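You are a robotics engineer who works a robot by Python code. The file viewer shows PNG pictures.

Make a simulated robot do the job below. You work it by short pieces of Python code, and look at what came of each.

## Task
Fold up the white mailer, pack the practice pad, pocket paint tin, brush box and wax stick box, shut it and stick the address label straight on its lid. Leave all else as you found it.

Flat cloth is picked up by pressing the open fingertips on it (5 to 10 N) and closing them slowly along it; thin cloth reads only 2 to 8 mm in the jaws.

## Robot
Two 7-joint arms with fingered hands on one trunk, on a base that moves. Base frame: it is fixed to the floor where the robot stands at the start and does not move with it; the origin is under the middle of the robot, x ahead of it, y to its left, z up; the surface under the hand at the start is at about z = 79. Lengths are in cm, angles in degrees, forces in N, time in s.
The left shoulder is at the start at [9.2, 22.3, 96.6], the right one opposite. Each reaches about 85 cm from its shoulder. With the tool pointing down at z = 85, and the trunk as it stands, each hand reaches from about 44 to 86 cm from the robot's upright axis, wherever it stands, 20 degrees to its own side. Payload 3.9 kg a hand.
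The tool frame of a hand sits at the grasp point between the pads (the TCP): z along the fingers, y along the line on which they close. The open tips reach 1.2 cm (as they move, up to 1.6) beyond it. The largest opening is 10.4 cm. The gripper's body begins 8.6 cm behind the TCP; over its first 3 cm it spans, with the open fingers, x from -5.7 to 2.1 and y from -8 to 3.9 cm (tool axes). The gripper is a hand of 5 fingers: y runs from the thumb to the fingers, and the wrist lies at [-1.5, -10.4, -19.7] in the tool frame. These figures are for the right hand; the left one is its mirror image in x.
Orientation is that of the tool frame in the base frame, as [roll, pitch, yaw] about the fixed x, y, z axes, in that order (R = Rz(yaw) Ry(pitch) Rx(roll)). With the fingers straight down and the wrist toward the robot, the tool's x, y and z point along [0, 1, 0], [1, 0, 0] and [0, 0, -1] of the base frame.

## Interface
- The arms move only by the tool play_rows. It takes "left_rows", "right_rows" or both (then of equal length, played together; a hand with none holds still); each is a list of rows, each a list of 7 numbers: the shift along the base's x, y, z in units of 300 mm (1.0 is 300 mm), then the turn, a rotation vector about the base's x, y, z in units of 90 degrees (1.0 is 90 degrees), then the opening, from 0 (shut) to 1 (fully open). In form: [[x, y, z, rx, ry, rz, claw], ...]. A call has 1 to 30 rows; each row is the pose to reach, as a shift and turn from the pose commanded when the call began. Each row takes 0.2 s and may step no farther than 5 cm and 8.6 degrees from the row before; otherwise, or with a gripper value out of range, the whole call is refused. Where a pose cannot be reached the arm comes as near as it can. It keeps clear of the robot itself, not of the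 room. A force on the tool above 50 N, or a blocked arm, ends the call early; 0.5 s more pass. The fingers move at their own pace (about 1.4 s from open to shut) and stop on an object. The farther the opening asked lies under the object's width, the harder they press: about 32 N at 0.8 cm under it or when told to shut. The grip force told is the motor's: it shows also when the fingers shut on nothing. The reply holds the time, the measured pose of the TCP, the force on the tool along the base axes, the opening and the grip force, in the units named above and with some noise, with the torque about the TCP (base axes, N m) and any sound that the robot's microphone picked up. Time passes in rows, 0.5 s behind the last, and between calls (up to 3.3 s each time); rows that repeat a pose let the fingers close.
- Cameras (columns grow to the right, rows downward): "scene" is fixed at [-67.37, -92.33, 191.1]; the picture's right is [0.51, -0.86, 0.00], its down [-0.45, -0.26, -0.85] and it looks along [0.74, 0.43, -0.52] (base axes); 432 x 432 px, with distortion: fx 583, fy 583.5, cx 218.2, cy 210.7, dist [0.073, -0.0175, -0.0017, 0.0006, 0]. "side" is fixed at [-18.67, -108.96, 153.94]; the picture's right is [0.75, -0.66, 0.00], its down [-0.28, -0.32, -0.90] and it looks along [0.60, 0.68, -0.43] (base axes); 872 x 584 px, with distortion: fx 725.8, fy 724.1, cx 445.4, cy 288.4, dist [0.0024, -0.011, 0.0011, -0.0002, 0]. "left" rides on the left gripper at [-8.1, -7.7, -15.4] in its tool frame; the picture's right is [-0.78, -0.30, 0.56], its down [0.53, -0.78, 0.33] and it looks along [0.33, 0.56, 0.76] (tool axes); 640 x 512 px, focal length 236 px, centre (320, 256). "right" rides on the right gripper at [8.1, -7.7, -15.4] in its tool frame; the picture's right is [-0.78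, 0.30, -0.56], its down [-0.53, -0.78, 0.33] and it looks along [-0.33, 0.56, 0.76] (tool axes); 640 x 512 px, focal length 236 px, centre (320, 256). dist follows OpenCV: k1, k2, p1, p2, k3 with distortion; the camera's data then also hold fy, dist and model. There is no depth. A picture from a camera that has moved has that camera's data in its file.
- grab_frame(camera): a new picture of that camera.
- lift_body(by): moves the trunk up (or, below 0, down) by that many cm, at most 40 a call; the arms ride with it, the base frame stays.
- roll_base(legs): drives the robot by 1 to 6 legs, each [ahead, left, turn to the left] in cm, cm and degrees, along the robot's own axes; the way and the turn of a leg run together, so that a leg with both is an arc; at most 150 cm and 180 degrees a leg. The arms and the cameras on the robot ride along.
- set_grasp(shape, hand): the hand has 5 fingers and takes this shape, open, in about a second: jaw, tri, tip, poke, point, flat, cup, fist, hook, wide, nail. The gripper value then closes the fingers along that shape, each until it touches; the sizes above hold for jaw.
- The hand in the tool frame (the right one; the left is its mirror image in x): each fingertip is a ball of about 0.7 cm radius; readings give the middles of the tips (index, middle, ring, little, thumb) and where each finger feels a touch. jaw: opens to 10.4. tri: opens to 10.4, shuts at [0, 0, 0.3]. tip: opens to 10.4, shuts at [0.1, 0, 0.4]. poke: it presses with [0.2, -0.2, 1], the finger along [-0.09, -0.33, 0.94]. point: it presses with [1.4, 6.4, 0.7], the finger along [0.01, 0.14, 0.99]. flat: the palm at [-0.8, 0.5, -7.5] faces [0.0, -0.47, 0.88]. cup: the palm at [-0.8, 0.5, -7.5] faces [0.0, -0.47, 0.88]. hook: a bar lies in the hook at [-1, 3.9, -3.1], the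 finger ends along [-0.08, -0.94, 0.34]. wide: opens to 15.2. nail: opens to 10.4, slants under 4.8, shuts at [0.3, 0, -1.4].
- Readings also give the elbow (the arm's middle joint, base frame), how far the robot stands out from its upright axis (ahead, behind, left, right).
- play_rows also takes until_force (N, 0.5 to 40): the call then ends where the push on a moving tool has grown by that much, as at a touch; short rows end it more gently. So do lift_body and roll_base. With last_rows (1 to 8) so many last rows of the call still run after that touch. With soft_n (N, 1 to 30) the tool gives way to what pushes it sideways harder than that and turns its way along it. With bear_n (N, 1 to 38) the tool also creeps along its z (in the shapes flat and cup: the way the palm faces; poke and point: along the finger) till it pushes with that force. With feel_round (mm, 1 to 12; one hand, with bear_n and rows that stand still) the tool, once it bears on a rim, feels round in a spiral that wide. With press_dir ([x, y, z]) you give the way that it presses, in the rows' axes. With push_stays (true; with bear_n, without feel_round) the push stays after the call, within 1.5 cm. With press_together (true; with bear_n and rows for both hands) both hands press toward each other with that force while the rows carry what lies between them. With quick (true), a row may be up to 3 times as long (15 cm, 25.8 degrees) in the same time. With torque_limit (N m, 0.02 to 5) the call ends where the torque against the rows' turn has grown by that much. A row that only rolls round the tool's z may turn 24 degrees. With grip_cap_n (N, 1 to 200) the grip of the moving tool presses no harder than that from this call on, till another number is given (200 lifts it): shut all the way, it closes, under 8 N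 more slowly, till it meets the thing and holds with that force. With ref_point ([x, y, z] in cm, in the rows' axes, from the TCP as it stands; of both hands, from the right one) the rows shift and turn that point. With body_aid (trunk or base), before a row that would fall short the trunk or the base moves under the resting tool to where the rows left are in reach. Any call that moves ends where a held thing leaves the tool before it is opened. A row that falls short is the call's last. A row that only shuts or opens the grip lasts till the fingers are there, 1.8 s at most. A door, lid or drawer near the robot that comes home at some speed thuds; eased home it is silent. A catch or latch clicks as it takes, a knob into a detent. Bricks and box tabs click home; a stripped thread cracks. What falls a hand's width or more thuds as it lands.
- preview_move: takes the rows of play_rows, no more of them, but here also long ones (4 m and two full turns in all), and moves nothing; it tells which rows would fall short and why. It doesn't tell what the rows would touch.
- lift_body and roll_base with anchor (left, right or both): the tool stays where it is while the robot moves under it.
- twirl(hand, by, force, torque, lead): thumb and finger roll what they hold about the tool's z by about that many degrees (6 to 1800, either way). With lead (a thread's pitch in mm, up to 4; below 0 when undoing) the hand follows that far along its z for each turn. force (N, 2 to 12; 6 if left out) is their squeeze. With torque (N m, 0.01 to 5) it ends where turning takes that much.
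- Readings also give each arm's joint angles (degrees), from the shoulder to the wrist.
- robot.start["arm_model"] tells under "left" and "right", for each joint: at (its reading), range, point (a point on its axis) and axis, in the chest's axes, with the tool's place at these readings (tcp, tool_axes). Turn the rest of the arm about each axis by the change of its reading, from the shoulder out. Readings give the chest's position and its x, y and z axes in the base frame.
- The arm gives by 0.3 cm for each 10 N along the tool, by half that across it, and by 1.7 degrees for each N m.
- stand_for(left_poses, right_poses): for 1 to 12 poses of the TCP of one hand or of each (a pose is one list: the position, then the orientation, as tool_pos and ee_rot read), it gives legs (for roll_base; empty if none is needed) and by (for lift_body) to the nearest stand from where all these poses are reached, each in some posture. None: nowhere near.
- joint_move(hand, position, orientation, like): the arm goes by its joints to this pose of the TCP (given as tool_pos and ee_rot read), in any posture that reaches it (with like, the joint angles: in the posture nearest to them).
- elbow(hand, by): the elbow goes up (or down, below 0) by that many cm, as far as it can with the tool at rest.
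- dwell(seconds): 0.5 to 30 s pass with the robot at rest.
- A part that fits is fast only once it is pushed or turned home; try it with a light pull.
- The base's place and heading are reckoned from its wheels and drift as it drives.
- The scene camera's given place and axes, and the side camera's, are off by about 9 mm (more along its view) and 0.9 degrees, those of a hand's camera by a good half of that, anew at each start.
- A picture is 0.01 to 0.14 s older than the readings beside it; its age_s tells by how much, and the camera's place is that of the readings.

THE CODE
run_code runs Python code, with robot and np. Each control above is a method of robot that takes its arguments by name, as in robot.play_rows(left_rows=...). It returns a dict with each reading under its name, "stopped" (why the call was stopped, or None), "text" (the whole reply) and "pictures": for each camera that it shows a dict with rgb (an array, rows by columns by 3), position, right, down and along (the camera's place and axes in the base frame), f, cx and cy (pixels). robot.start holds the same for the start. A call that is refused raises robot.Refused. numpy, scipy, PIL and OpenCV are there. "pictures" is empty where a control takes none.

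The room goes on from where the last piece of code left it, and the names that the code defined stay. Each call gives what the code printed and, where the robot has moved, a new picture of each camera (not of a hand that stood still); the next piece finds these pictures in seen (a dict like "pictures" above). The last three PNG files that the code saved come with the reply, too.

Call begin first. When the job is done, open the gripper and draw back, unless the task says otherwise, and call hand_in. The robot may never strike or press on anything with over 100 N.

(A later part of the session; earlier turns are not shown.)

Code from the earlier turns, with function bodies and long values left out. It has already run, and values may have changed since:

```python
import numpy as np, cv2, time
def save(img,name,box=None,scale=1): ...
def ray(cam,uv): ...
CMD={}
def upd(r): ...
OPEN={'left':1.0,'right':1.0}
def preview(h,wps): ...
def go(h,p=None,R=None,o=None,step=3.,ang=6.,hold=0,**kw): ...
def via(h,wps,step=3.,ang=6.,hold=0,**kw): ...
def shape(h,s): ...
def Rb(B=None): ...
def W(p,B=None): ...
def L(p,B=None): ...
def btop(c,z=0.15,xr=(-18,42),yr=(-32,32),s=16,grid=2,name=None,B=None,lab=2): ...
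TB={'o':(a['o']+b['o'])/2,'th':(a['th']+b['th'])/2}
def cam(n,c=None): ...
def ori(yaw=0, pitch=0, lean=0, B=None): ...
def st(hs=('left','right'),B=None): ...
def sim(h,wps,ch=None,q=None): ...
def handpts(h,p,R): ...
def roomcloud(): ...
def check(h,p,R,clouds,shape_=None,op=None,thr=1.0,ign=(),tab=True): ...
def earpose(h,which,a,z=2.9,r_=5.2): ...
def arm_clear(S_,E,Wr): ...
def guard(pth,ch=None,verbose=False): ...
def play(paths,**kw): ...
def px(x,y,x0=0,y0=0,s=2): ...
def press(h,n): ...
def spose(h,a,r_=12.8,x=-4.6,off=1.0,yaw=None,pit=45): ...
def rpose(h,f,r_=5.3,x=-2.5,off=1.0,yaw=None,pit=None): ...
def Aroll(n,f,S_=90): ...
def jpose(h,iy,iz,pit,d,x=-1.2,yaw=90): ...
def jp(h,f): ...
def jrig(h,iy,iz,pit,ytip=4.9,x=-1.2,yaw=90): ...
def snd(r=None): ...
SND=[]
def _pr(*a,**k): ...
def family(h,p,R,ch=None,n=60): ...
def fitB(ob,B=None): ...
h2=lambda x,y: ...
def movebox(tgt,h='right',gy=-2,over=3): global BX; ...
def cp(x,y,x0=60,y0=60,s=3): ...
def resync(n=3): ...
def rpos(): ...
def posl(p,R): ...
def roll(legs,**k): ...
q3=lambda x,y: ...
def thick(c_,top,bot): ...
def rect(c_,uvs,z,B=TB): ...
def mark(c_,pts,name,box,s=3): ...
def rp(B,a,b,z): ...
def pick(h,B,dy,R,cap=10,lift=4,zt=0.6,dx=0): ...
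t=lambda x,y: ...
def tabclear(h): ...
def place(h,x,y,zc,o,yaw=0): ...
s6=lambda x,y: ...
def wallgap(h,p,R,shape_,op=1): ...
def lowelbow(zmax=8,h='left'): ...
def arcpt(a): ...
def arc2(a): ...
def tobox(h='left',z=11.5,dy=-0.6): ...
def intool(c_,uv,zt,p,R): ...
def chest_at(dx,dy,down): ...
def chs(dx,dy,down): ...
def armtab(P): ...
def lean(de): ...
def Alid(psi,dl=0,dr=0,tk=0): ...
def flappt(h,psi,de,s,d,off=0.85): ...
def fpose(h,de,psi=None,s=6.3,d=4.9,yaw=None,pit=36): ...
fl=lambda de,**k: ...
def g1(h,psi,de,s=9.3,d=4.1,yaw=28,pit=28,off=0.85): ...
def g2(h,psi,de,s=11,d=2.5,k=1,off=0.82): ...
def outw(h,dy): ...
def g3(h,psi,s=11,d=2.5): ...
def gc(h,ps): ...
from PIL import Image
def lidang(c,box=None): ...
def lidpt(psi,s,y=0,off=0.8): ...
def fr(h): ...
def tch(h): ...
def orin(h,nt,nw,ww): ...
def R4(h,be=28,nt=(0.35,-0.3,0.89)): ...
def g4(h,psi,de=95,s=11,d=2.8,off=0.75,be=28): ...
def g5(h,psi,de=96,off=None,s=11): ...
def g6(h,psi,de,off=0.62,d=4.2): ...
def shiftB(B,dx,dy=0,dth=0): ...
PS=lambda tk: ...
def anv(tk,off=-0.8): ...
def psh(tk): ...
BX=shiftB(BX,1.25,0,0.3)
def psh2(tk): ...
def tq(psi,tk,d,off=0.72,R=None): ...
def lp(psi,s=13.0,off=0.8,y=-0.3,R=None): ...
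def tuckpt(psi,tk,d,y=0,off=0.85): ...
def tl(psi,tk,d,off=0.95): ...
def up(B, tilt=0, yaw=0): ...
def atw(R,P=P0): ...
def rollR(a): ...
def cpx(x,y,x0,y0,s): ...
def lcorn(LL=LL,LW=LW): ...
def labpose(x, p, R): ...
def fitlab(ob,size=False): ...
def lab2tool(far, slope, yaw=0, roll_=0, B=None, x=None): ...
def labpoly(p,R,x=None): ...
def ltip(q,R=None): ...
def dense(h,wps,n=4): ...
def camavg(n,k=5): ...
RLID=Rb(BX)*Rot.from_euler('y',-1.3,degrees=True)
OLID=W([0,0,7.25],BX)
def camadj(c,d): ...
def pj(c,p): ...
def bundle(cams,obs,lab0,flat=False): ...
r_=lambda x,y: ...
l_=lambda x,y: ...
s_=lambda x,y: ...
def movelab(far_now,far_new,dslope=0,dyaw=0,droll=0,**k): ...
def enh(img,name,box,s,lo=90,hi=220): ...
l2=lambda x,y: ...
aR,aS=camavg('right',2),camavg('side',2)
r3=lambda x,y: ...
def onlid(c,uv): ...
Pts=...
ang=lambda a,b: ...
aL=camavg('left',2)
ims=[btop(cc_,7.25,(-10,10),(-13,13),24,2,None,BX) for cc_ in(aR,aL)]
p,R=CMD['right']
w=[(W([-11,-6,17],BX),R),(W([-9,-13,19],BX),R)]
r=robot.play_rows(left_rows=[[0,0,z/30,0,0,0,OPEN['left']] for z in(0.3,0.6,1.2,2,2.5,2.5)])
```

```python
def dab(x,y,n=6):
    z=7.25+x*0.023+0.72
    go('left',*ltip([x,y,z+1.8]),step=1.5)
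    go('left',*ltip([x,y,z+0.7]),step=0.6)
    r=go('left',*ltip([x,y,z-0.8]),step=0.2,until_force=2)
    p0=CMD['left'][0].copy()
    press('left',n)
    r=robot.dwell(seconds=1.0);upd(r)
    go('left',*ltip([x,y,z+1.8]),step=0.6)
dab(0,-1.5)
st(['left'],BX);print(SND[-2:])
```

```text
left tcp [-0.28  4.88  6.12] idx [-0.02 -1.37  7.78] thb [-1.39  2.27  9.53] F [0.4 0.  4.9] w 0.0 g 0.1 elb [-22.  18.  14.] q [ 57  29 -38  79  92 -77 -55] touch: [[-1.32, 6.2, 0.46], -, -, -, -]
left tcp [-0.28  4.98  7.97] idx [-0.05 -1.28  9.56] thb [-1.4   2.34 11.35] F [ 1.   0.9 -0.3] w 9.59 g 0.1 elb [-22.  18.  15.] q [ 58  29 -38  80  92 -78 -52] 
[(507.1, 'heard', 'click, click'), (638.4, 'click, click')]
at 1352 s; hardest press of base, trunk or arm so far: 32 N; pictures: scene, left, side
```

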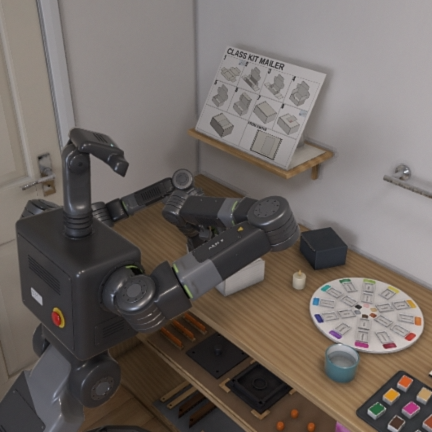

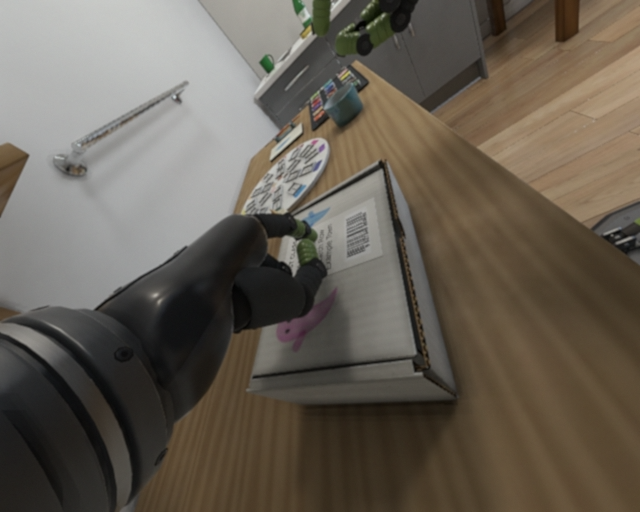

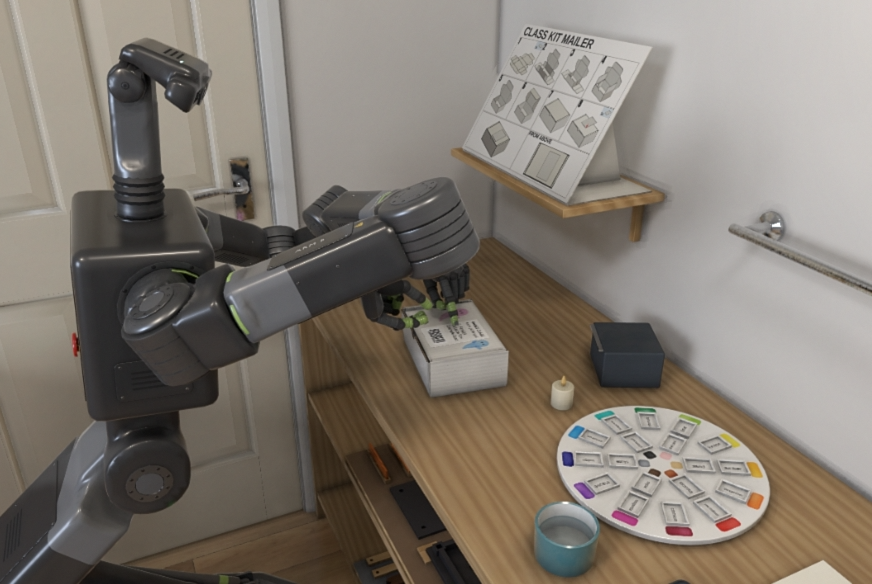

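```python
for x,y in[(4.4,1.0),(4.4,-4.1),(0,-4.1),(0,1.0)]:
    dab(x,y,6.5)
resync()
for x,y in[(-4.5,1.0),(-4.5,-1.6),(-4.5,-4.1)]:
    dab(x,y,6)
resync();st(B=BX);print(SND[-2:])
```

```text
left tcp [4.19 7.36 6.34] idx [4.38 1.09 8.02] thb [3.06 4.77 9.76] F [ 0.2 -0.   7. ] w 9.62 g 0.0 elb [-20.  16.  16.] q [ 63  24 -38  63  93 -80 -64] touch: [[-1.47, 6.16, 0.41], -, -, -, -]
left tcp [4.12 2.27 6.21] idx [ 4.37 -3.87  7.87] thb [ 3.03 -0.33  9.63] F [0.4 0.8 6.2] w 0.0 g 0.0 elb [-19.  14.  16.] q [ 62  21 -39  67  89 -77 -58] touch: [[-1.34, 6.21, 0.42], -, -, -, -]
left tcp [-0.53  2.25  6.14] idx [-0.31 -4.03  7.87] thb [-1.64 -0.35  9.56] F [-0.4  1.8  5.4] w 0.0 g 0.1 elb [-22.  17.  14.] q [ 56  26 -38  81  89 -77 -52] touch: [[-1.34, 6.38, 0.53], -, -, -, -]
left tcp [-0.18  7.38  6.2 ] idx [0.11 1.21 7.85] thb [-1.31  4.77  9.6 ] F [-0.9  0.6  5.5] w 0.0 g 0.1 elb [-23.  19.  14.] q [ 56  29 -35  77  92 -80 -58] touch: [[-1.43, 6.2, 0.41], -, -, -, -]
left resync [-0.12  0.01 -0.07] [ 0.3 -0.2  0.2]
right resync [0.01 0.02 0.  ] [ 0.   0.1 -0. ]
left tcp [-4.64  7.32  6.  ] idx [-4.43  1.13  7.72] thb [-5.77  4.72  9.42] F [-0.1  0.7  6.3] w 0.0 g 0.1 elb [-26.  22.  13.] q [ 49  35 -32  90  93 -78 -53] touch: [[-1.41, 6.26, 0.36], -, -, -, -]
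left tcp [-4.76  4.7   6.08] idx [-4.6  -1.49  7.78] thb [-5.86  2.09  9.5 ] F [-0.9 -0.1  6.2] w 0.02 g 0.1 elb [-25.  21.  12.] q [ 49  32 -34  91  90 -78 -50] touch: [[-1.4, 6.23, 0.4], -, -, -, -]
left tcp [-4.84  2.14  5.87] idx [-4.65 -4.06  7.62] thb [-5.95 -0.49  9.27] F [ 0.4 -0.4  4.8] w 9.59 g 0.1 elb [-25.  19.  12.] q [ 50  30 -36  93  88 -76 -46] touch: [[-1.29, 6.21, 0.39], -, -, -, -]
left resync [0.1  0.07 0.07] [ 0.3 -0.2  0. ]
right resync [-0.01 -0.01  0.  ] [-0.  -0.1  0. ]
left tcp [-4.73  2.4   7.92] idx [-4.51 -3.75  9.47] thb [-5.83 -0.27 11.29] F [ 0.   0.3 -0.2] w 9.61 g 0.0 elb [-24.  20.  13.] q [ 52  30 -35  94  88 -78 -44] 
right tcp [ -9.03 -13.    19.04] idx [ -9.12 -13.73  17.81] thb [ -8.23 -13.03  19.97] F [ 0.2  0.2 -0. ] w 0.97 g 0.1 elb [-18. -52.  45.] q [ 121   22 -103  127   80  -84  -65] 
[(507.1, 'heard', 'click, click'), (638.4, 'click, click')]
at 1415 s; hardest press of base, trunk or arm so far: 32 N; pictures: scene, left, side
```

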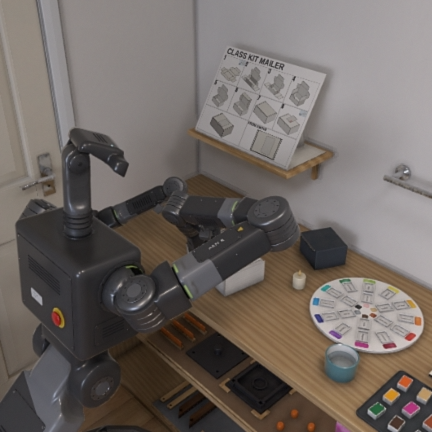

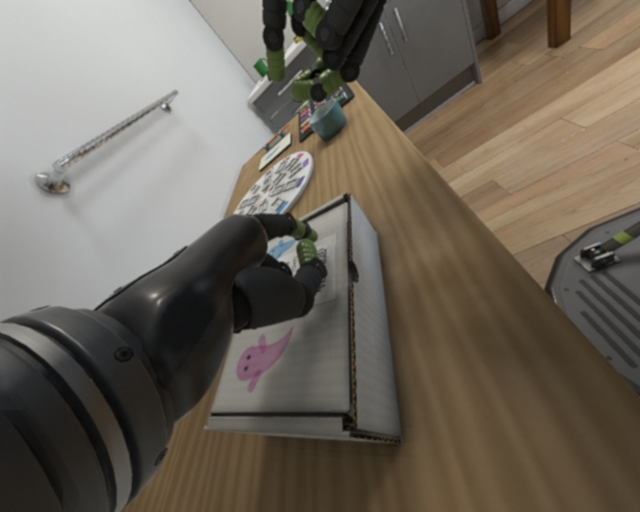

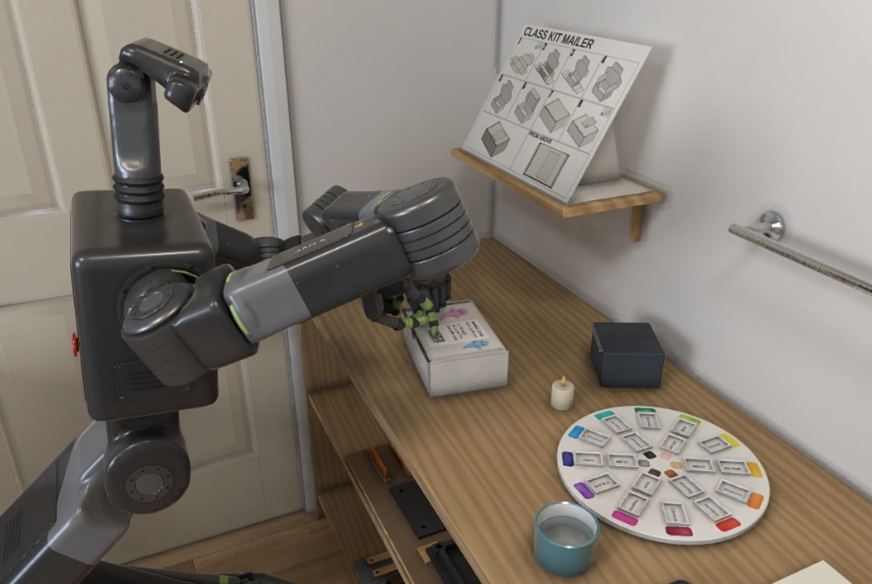

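```python
s0=camavg('side',4)
go('left',*ltip([-1,-1.5,9.6]),step=1.5)
go('left',*ltip([-1,-1.5,8.6]),step=0.6)
go('left',*ltip([-1,-1.5,7.2]),step=0.2,until_force=2)
press('left',3.5)
p,R=CMD['left']
for k in range(1,5):
    go('left',p+Rb(BX).apply([0.25*k,0,0.006*k]),R,step=0.1,hold=3);st(['left'],BX)
s1=camavg('side',4)
go('left',CMD['left'][0]+[0,0,2.2],R,step=0.5,hold=1)
s2=camavg('side',4)
def crop(c,box=(400,300,515,400),s=6): return np.asarray(Image.fromarray(np.clip((c['rgb'].astype(float)-50)/160*255,0,255).astype(np.uint8)).crop(box).resize(((box[2]-box[0])*s,(box[3]-box[1])*s),Image.BICUBIC))
d=dict(rgb=np.clip(128+2*(s2['rgb'].astype(float)-s0['rgb']),0,255).astype(np.uint8))
Image.fromarray(np.vstack([np.hstack([crop(s0),crop(s1)]),np.hstack([crop(s2),crop(d)])])).save('a.png')
```

```text
side pos sd [0. 0. 0.]
left tcp [-1.36  4.83  6.21] idx [-1.11 -1.49  7.88] thb [-2.47  2.19  9.6 ] F [-0.1  0.1  2.9] w 0.0 g 0.1 elb [-23.  18.  13.] q [ 54  28 -35  82  90 -79 -53] touch: [[-1.45, 6.19, 0.49], -, -, -, -]
left tcp [-1.16  4.76  6.11] idx [-0.96 -1.38  7.73] thb [-2.27  2.12  9.5 ] F [-1.2 -1.2  3. ] w 9.58 g 0.0 elb [-23.  18.  13.] q [ 54  28 -35  82  90 -79 -53] touch: [[-1.42, 6.1, 0.5], -, -, -, -]
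left tcp [-0.89  4.73  6.13] idx [-0.68 -1.5   7.76] thb [-2.01  2.1   9.52] F [-2.   0.2  3.6] w 0.01 g 0.0 elb [-23.  18.  13.] q [ 55  28 -35  81  89 -79 -53] touch: [[-1.49, 6.02, 0.47], -, -, -, -]
left tcp [-0.62  4.67  6.31] idx [-0.42 -1.56  7.93] thb [-1.74  2.04  9.7 ] F [-1.3 -0.2  3.4] w 0.01 g 0.0 elb [-23.  18.  14.] q [ 55  28 -35  81  89 -79 -54] touch: [[-1.41, 6.27, 0.56], -, -, -, -]
left tcp [-0.41  4.77  6.27] idx [-0.21 -1.47  7.89] thb [-1.53  2.13  9.66] F [-1.8 -0.6  3.4] w 9.59 g 0.0 elb [-22.  18.  13.] q [ 55  27 -35  80  89 -79 -54] touch: [[-1.45, 6.11, 0.52], -, -, -, -]
side pos sd [0. 0. 0.]
side pos sd [0. 0. 0.]
at 1427 s; hardest press of base, trunk or arm so far: 32 N; pictures: scene, left, side, a.png
```

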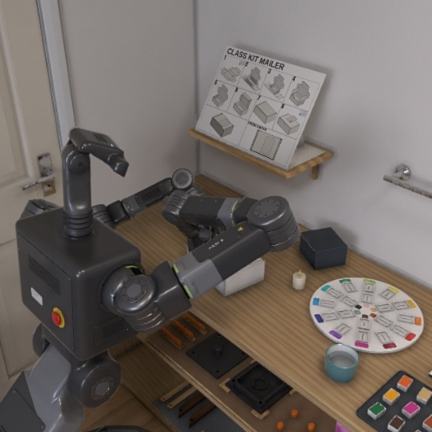

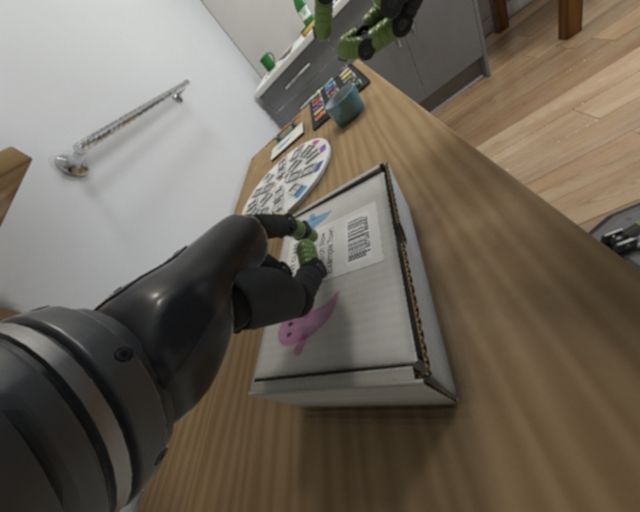

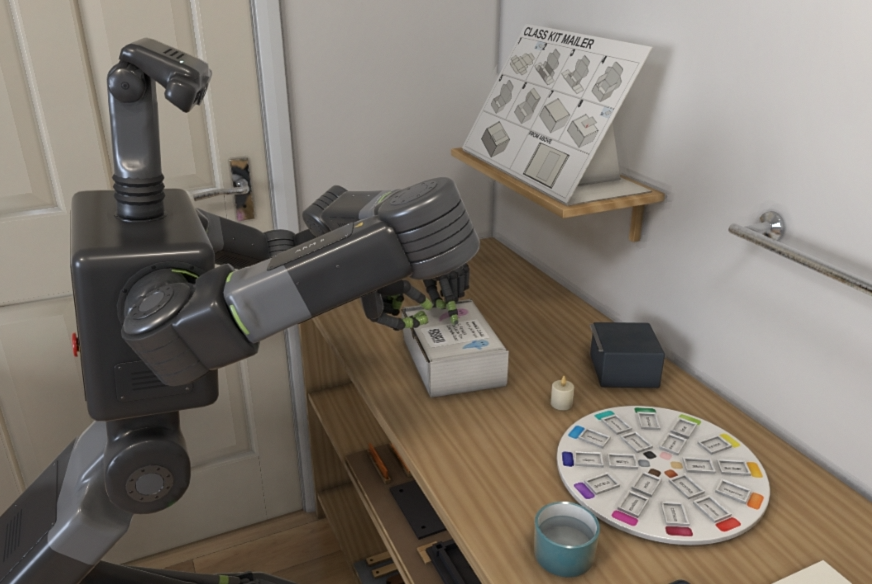

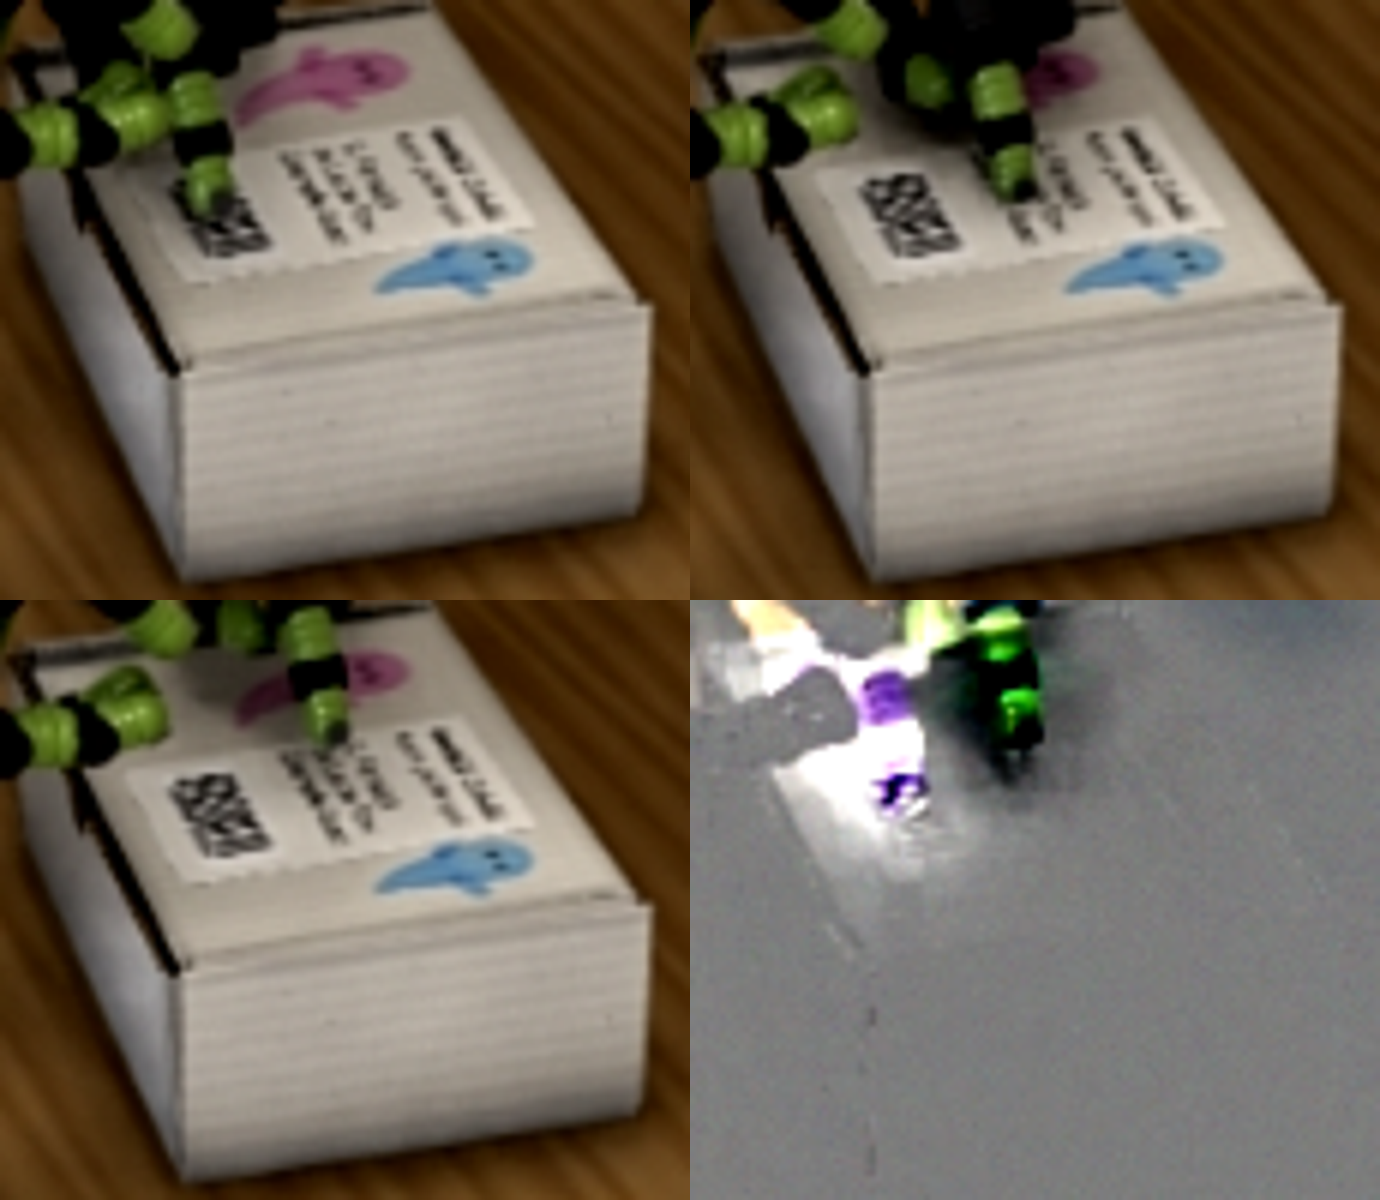

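```python
resync()
dab(-0.1,-1.6,10)
def stroke(y,x0,x1,n=4):
    z=7.25+x0*0.023+0.72
    go('left',*ltip([x0,y,z+1.8]),step=1.5);go('left',*ltip([x0,y,z+0.7]),step=0.6)
    go('left',*ltip([x0,y,z-0.8]),step=0.2,until_force=2);press('left',n)
    p,R=CMD['left']
    for k in(1,2,3):
        dx=(x1-x0)*k/3;go('left',p+Rb(BX).apply([dx,0,0.023*dx]),R,step=0.4,hold=2);st(['left'],BX)
    go('left',CMD['left'][0]+[0,0,2],R,step=0.6)
stroke(-1.6,-4.6,4.6,3.5)
s3=camavg('side',4)
d=dict(rgb=np.clip(128+2*(s3['rgb'].astype(float)-s0['rgb']),0,255).astype(np.uint8))
Image.fromarray(np.hstack([crop(s3),crop(d)])).save('a.png')
```

```text
left resync [-0.02 -0.01 -0.12] [-0.  -0.4  0.4]
right resync [ 0.  0. -0.] [0. 0. 0.]
left tcp [-0.45  4.67  5.95] idx [-0.19 -1.57  7.86] thb [-1.56  2.1   9.39] F [-0.7  1.   9.1] w 0.0 g 0.1 elb [-23.  17.  13.] q [ 54  27 -34  79  90 -79 -55] touch: [[-1.41, 6.28, 0.42], -, -, -, -]
left tcp [-4.95  4.72  6.13] idx [-4.77 -1.53  7.84] thb [-6.08  2.09  9.52] F [-0.7  0.4  3.2] w 9.59 g 0.1 elb [-25.  20.  12.] q [ 49  32 -33  92  90 -79 -50] touch: [[-1.4, 6.07, 0.49], -, -, -, -]
left tcp [-1.88  4.72  6.11] idx [-1.57 -1.43  7.82] thb [-3.03  2.1   9.5 ] F [-1.1 -0.4  3.1] w 9.59 g 0.0 elb [-24.  18.  13.] q [ 53  29 -34  84  89 -80 -53] touch: [[-1.22, 6.1, 0.46], -, -, -, -]
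left tcp [1.34 4.78 6.25] idx [ 1.41 -1.39  7.93] thb [0.2  2.16 9.65] F [-1.9 -0.6  3.9] w 9.59 g 0.2 elb [-21.  16.  14.] q [ 57  25 -35  75  89 -81 -57] touch: [[-1.44, 6.14, 0.43], -, -, -, -]
left tcp [4.18 4.68 6.28] idx [ 4.44 -1.53  7.95] thb [3.04 2.06 9.67] F [-2.3 -0.2  4.2] w 9.59 g 0.0 elb [-19.  14.  16.] q [ 62  21 -36  64  88 -81 -61] touch: [[-1.34, 6.23, 0.33], -, -, -, -]
side pos sd [0. 0. 0.]
at 1451 s; hardest press of base, trunk or arm so far: 32 N; pictures: scene, left, side, a.png
```

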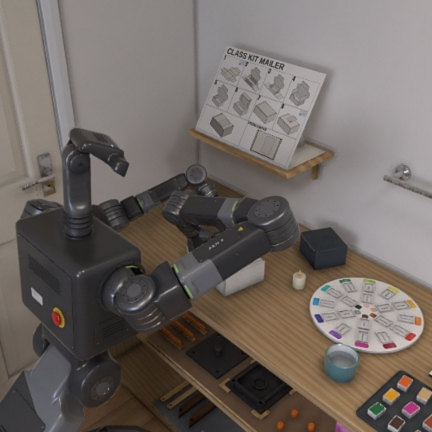

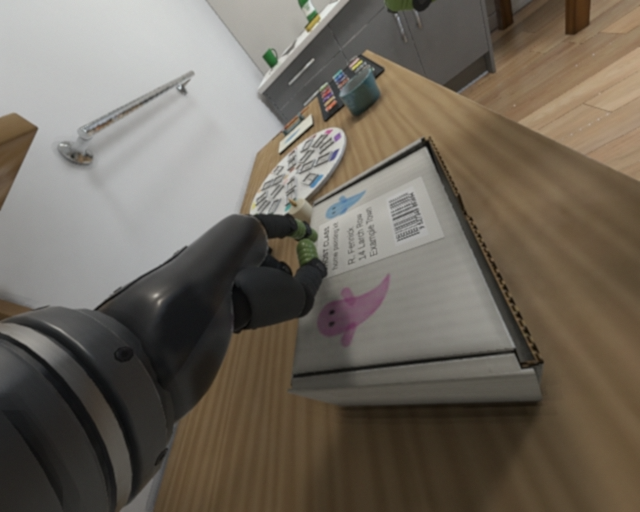

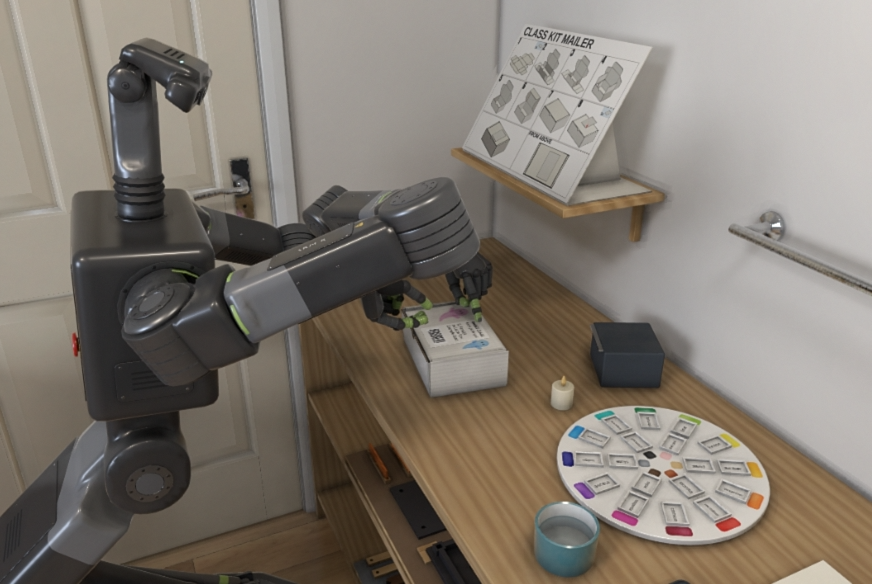

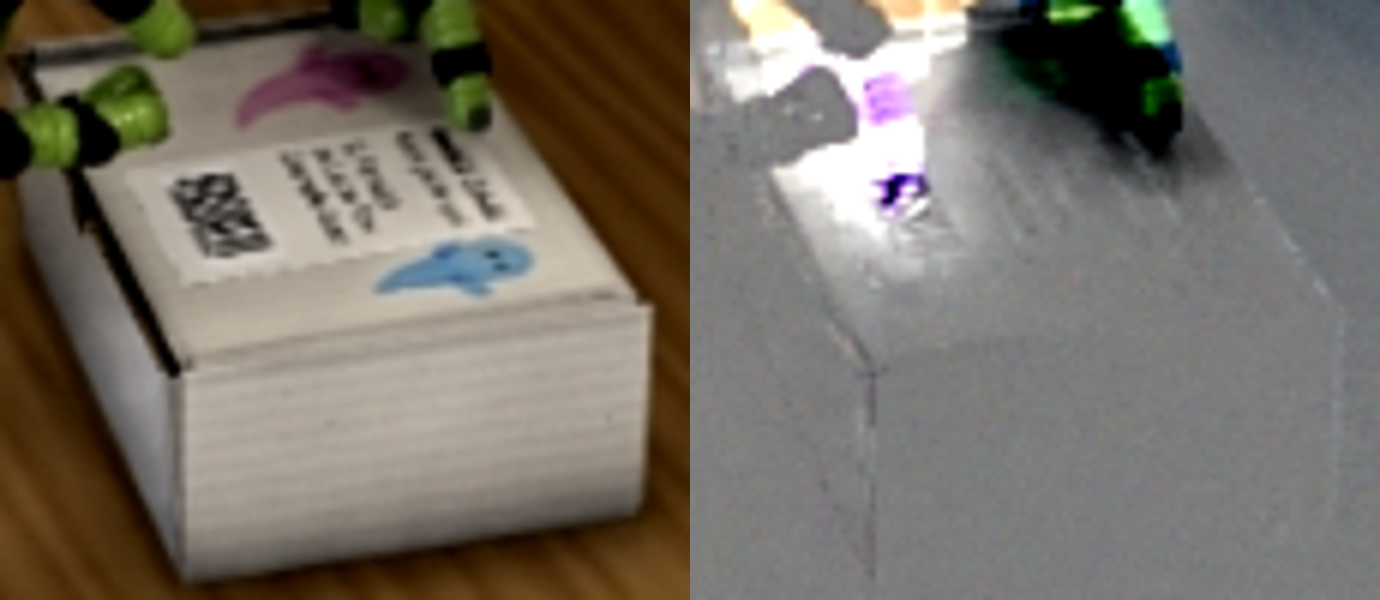

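```python
lw=[ltip([4.5,-1.0,13.5]),ltip([8,2,15.5],ori(-55,20,0,BX)),ltip([9,7.5,16],ori(-30,30,0,BX)),ltip([2,11.5,18],ori(-15,38,0,BX)),ltip([-5,13,21],ori(-12,40,0,BX))]
sim('left',lw);preview('left',lw)
via('left',lw,step=2,ang=4,hold=2,until_force=6)
st(B=TB)
```

```text
left [ 67.  22. -35.  66.  89. -85. -56.] err 0.0 elb [-18.  15.  18.] wr [ 9.  6. 28.]
  left [ 60.  28. -31.  79.  82. -71. -38.] err 0.0 elb [-21.  18.  16.] wr [ 5.  8. 28.]
  left [ 45.  36. -26.  99.  61. -51. -10.] err 0.0 elb [-28.  22.  12.] wr [-3. 10. 24.]
  left [ 24.  41. -14. 123.  36. -48.  15.] err 0.01 elb [-36.  25.   8.] wr [-14.  10.  23.]
  left [ 11.  47.  -2. 138.  34. -50.  23.] err 0.0 elb [-42.  28.   9.] wr [-22.  12.  25.]
every row is in reach
left fingertips at the last pose, as now bent (base frame): [[64.5, -6.2, 99.7], [59.0, 1.3, 99.7], [59.5, 2.8, 100.0], [60.1, 3.9, 100.2], [61.0, -3.9, 99.7]]
left tcp [-3.46  2.49 16.63] idx [ 0.51 -0.66 20.71] thb [-3.52  0.62 20.65] F [ 0.2 -0.3  0.4] w 0.0 g 0.0 elb [-42.  26.   8.] q [ 10  43   0 139  36 -53  18] 
right tcp [ -7.65 -25.33  19.07] idx [ -7.87 -26.04  17.84] thb [ -6.87 -25.5   20.  ] F [-0.  -0.2 -0.2] w 0.97 g 0.1 elb [-18. -51.  44.] q [ 121   22 -103  127   80  -84  -65]
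at 1463 s; hardest press of base, trunk or arm so far: 32 N; pictures: scene, left, side
```

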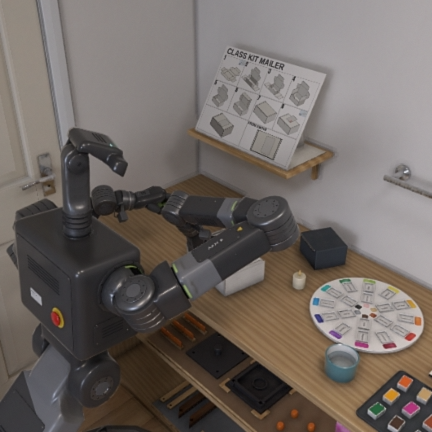

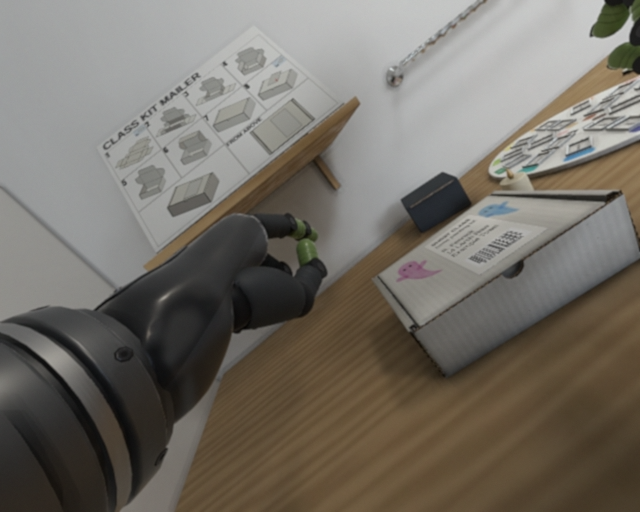

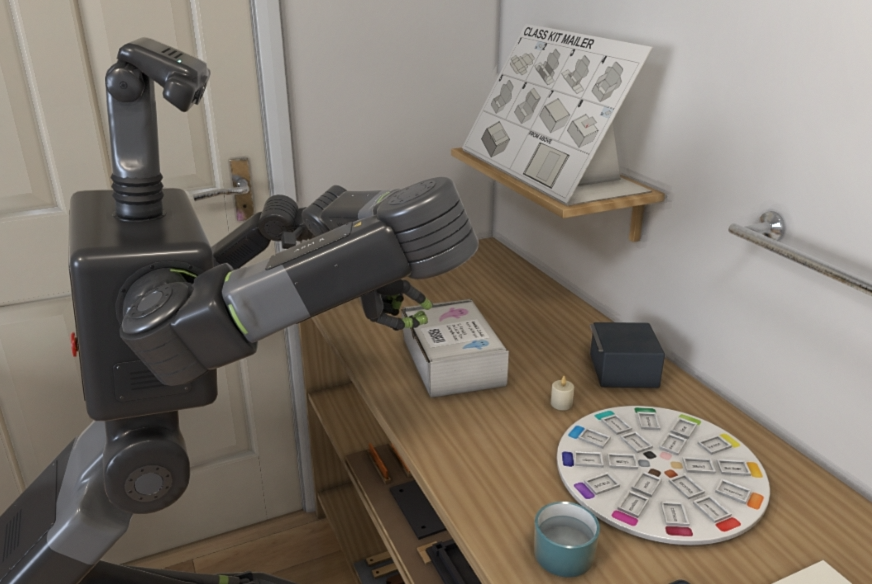

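```python
wps=[(W([6,-27,24],TB),up(TB,8))]+[atw(rollR(a)) for a in range(-180,1,20)]+[(W([2,-27,22],TB),ori(0,15,0,TB)),(W([1,-9,20],BX),ori(0,0,0,BX))]
sim('right',wps);preview('right',wps)
```

```text
right [ 120.   28. -108.  113.   62.  -73.  -87.] err 0.01 elb [-19. -54.  44.] wr [-12. -25.  37.]
  right [ 114.   30. -110.  107.   40.  -60.  -87.] err 0.0 elb [-19. -55.  40.] wr [ -8. -28.  33.]
  right [ 109.   31. -104.  107.   37.  -60.  -70.] err 0.01 elb [-18. -56.  38.] wr [ -8. -28.  33.]
  right [104.  32. -98. 107.  33. -61. -54.] err 0.01 elb [-18. -56.  36.] wr [ -8. -28.  33.]
  right [ 99.  32. -91. 107.  29. -62. -37.] err 0.01 elb [-18. -57.  33.] wr [ -8. -28.  33.]
  right [ 93.  32. -85. 107.  24. -64. -20.] err 0.01 elb [-18. -57.  31.] wr [ -8. -28.  33.]
  right [ 88.  32. -78. 107.  19. -66.  -4.] err 0.01 elb [-18. -56.  28.] wr [ -8. -28.  33.]
  right [ 83.  30. -72. 107.  14. -69.  12.] err 0.01 elb [-18. -56.  26.] wr [ -8. -28.  33.]
  right [ 78.  29. -65. 107.  10. -73.  27.] err 0.0 elb [-18. -55.  23.] wr [ -8. -28.  33.]
  right [ 73.  26. -59. 107.   6. -76.  42.] err 0.0 elb [-18. -54.  21.] wr [ -8. -28.  33.]
  right [ 68.  23. -53. 107.   2. -80.  56.] err 0.0 elb [-19. -52.  19.] wr [ -8. -28.  33.]
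  right [  70.   22.  -46.  118.   25. -108.   54.] err 0.01 elb [-18. -52.  19.] wr [-13. -29.  38.]
  right [  78.   13.  -52.  100.   34. -115.   64.] err 0.01 elb [-16. -47.  23.] wr [ -8. -23.  40.]
every row is in reach
right fingertips at the last pose, as now bent (base frame): [[61.6, -28.3, 98.6], [60.9, -29.7, 98.6], [58.5, -30.4, 104.5], [57.9, -31.3, 105.2], [59.2, -27.9, 98.7]]
at 1463 s; hardest press of base, trunk or arm so far: 32 N; pictures: scene, side
```

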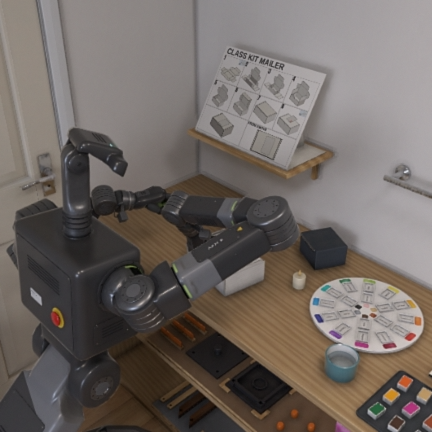

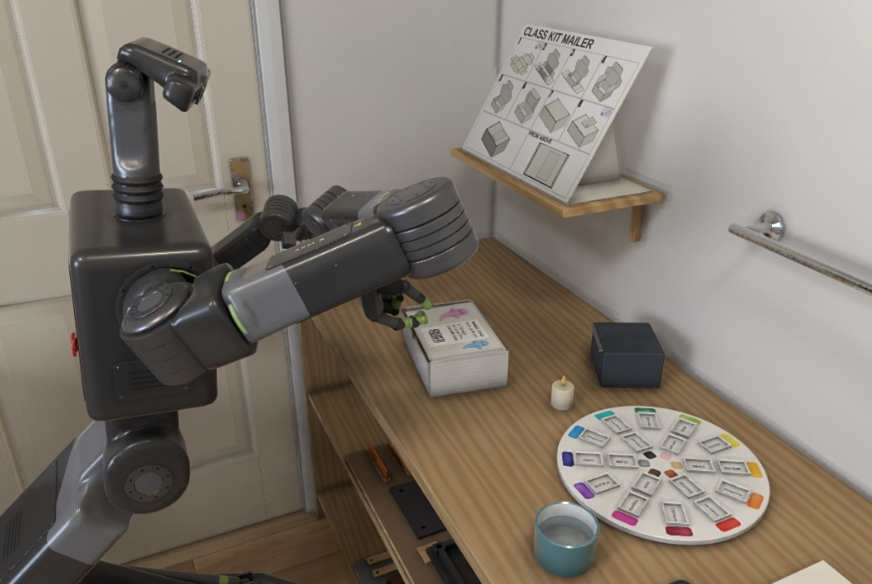

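```python
via('right',wps[:6],step=3,ang=7)
r=robot.elbow(hand='right',by=11);upd(r);st(['right'],TB)
w3=wps[6:-2]+[(W([4,-27,21],TB),ori(0,15,0,TB)),(W([0,-11,17],BX),ori(0,3,0,BX))]
sim('right',w3[-3:]);preview('right',w3)
via('right',w3,step=3,ang=7,hold=3)
st(B=TB)
aR=camavg('right',3)
btop(aR,7.25,(-10,10),(-13,13),48,2,'a.png',BX)
```

```text
right tcp [ 12.73 -26.39  24.51] idx [ 13.25 -25.65  23.39] thb [ 12.65 -27.6   24.74] F [1.1 0.4 0.1] w 0.97 g 0.0 elb [-19. -55.  42.] q [ 118   29 -114  108   26  -54    4] 
  right [ 91.  32. -82. 107.  13. -77.  80.] err 0.01 elb [-18. -56.  30.] wr [ -8. -28.  33.]
  right [ 94.  33. -77. 114.  43. -90.  75.] err 0.01 elb [-18. -57.  31.] wr [-11. -29.  37.]
  right [  92.   26.  -77.  108.   50. -100.   83.] err 0.02 elb [-16. -54.  30.] wr [-10. -25.  36.]
every row is in reach
right fingertips at the last pose, as now bent (base frame): [[59.8, -29.6, 95.6], [59.1, -31.0, 95.6], [56.5, -31.6, 101.4], [55.8, -32.5, 102.1], [57.4, -29.3, 95.6]]
left tcp [-3.26  2.63 16.7 ] idx [ 0.7  -0.51 20.78] thb [-3.32  0.76 20.72] F [-0.4 -0.1  0.3] w 0.0 g 0.1 elb [-42.  26.   8.] q [ 10  43   0 139  36 -53  18] 
right tcp [  1.63 -24.94  16.91] idx [  2.91 -24.38  16.56] thb [  0.49 -24.73  16.51] F [ 0.3  0.2 -0.5] w 0.97 g 0.0 elb [-16. -53.  30.] q [  92   26  -76  108   49 -100   83] 
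right pos sd [0. 0. 0.]
at 1474 s; hardest press of base, trunk or arm so far: 32 N; pictures: scene, right, side, a.png
```

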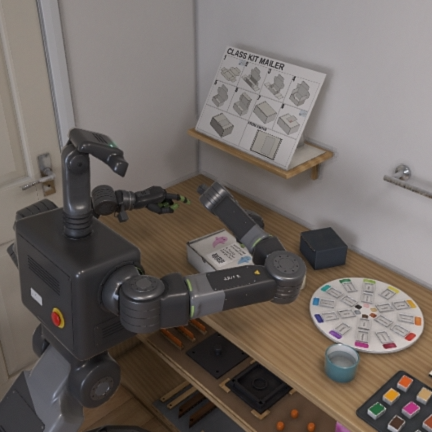

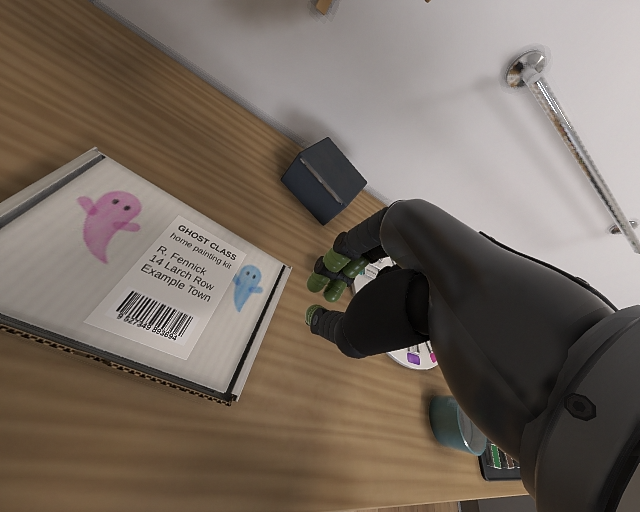

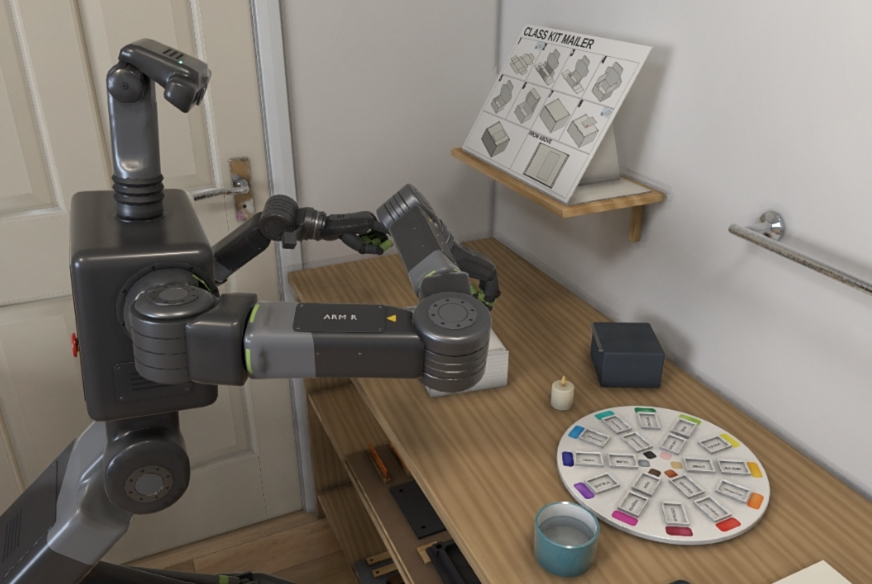

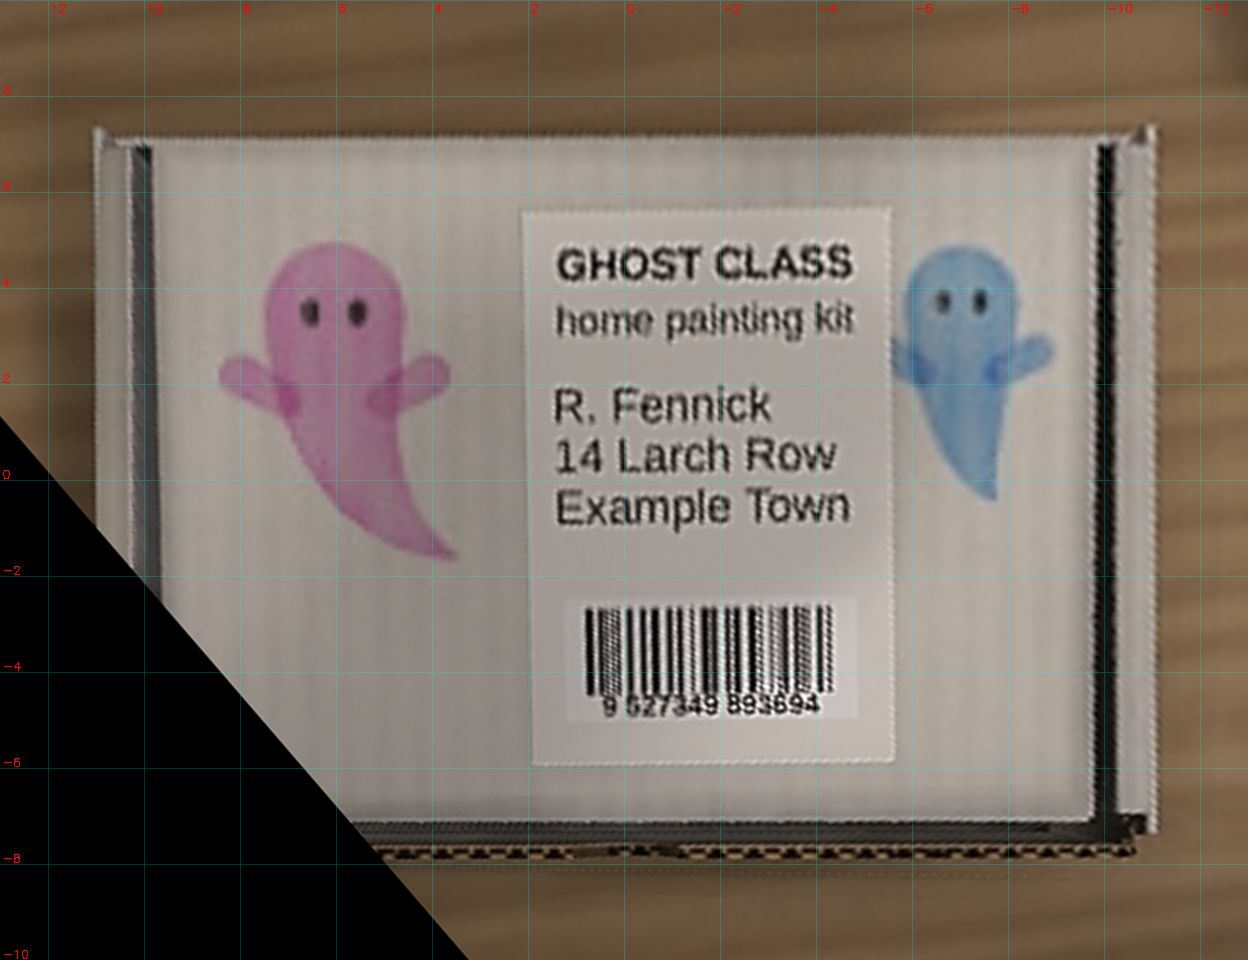

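```python
print(L([0,0,79],TB))
via('right',[(W([2,-32,26],TB),ori(0,30,0,TB))],step=3,ang=6)
roll([[-12,0,0]],until_force=8)
st(B=TB)
shape('right','jaw');shape('left','jaw')
st(B=TB)
```

```text
[-62.99 -13.57   0.  ]
rolled None (array([-62.2 , -18.38]), np.float64(-0.3769601153749491))
left tcp [-15.58   2.73  16.74] idx [-11.62  -0.42  20.82] thb [-15.64   0.86  20.76] F [-0.1  0.3  0.4] w 0.0 g 0.0 elb [-54.  26.   8.] q [ 10  43   0 138  36 -53  18] 
right tcp [-10.13 -31.73  25.99] idx [ -8.93 -30.96  26.21] thb [-10.97 -31.72  25.1 ] F [-0.1 -0.  -0.3] w 0.97 g 0.1 elb [-34. -63.  32.] q [ 94  45 -76 129  31 -89  77] 
left tcp [-15.45   2.75  16.82] idx [-11.41   0.25  20.28] thb [-19.31   4.16  13.03] F [-0.2  0.4  0.4] w 9.7 g 0.1 elb [-54.  26.   8.] q [ 10  43   0 138  36 -53  18] 
right tcp [ -9.95 -31.8   26.  ] idx [ -4.78 -31.26  28.61] thb [-14.95 -31.75  22.85] F [-0.  -0.6 -0.1] w 9.78 g 0.0 elb [-34. -63.  32.] q [ 94  45 -76 129  31 -89  77]
at 1480 s; hardest press of base, trunk or arm so far: 32 N; pictures: scene, right, left, side
```

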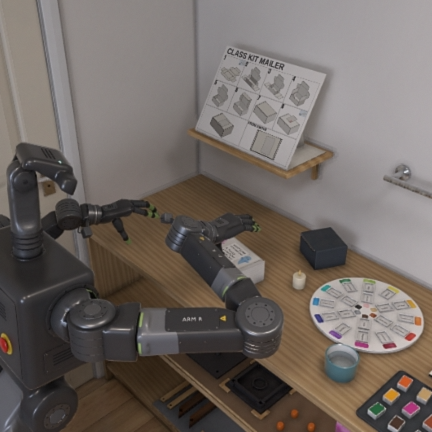

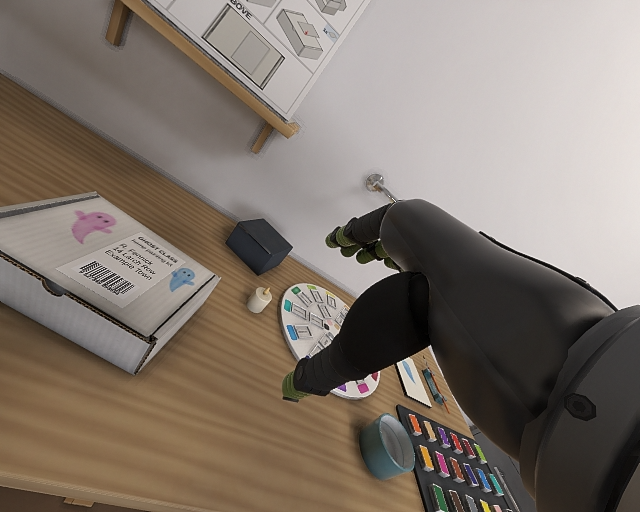

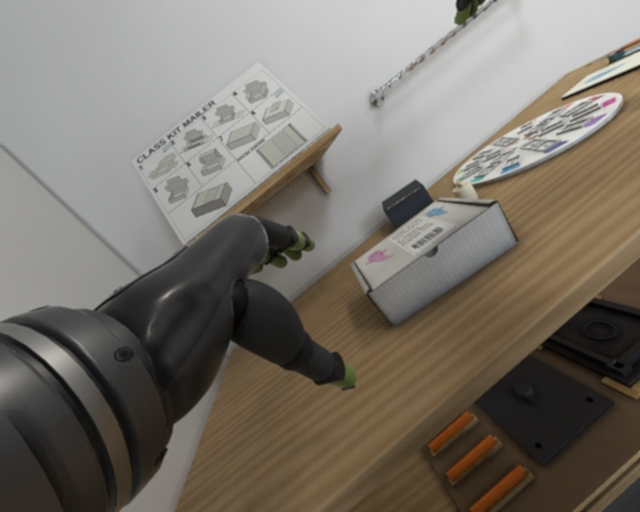

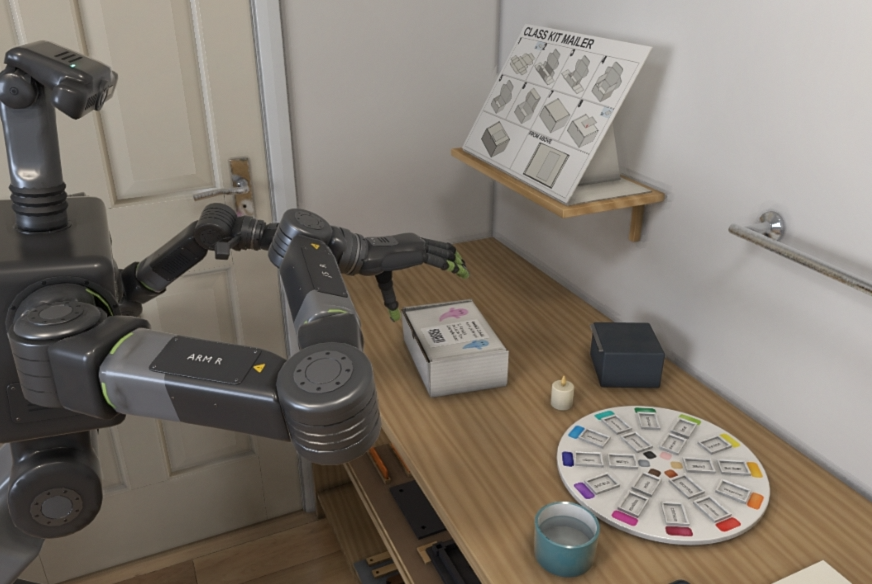

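```python
r=robot.dwell(seconds=10);upd(r)
a=robot.start['pictures']['side']['rgb'];b=cam('side')['rgb']
Image.fromarray(np.vstack([a,b])).resize((1090,1460),Image.BICUBIC).save('a.png')
a=robot.start['pictures']['scene']['rgb'];b2=cam('scene')['rgb']
Image.fromarray(np.hstack([a,b2])).resize((1728,864),Image.BICUBIC).save('b.png')
save(cam('right')['rgb'],'c.png',(0,170,260,390),5)
```

```text
at 1496 s; hardest press of base, trunk or arm so far: 32 N; pictures: scene, side, a.png, b.png, c.png
```

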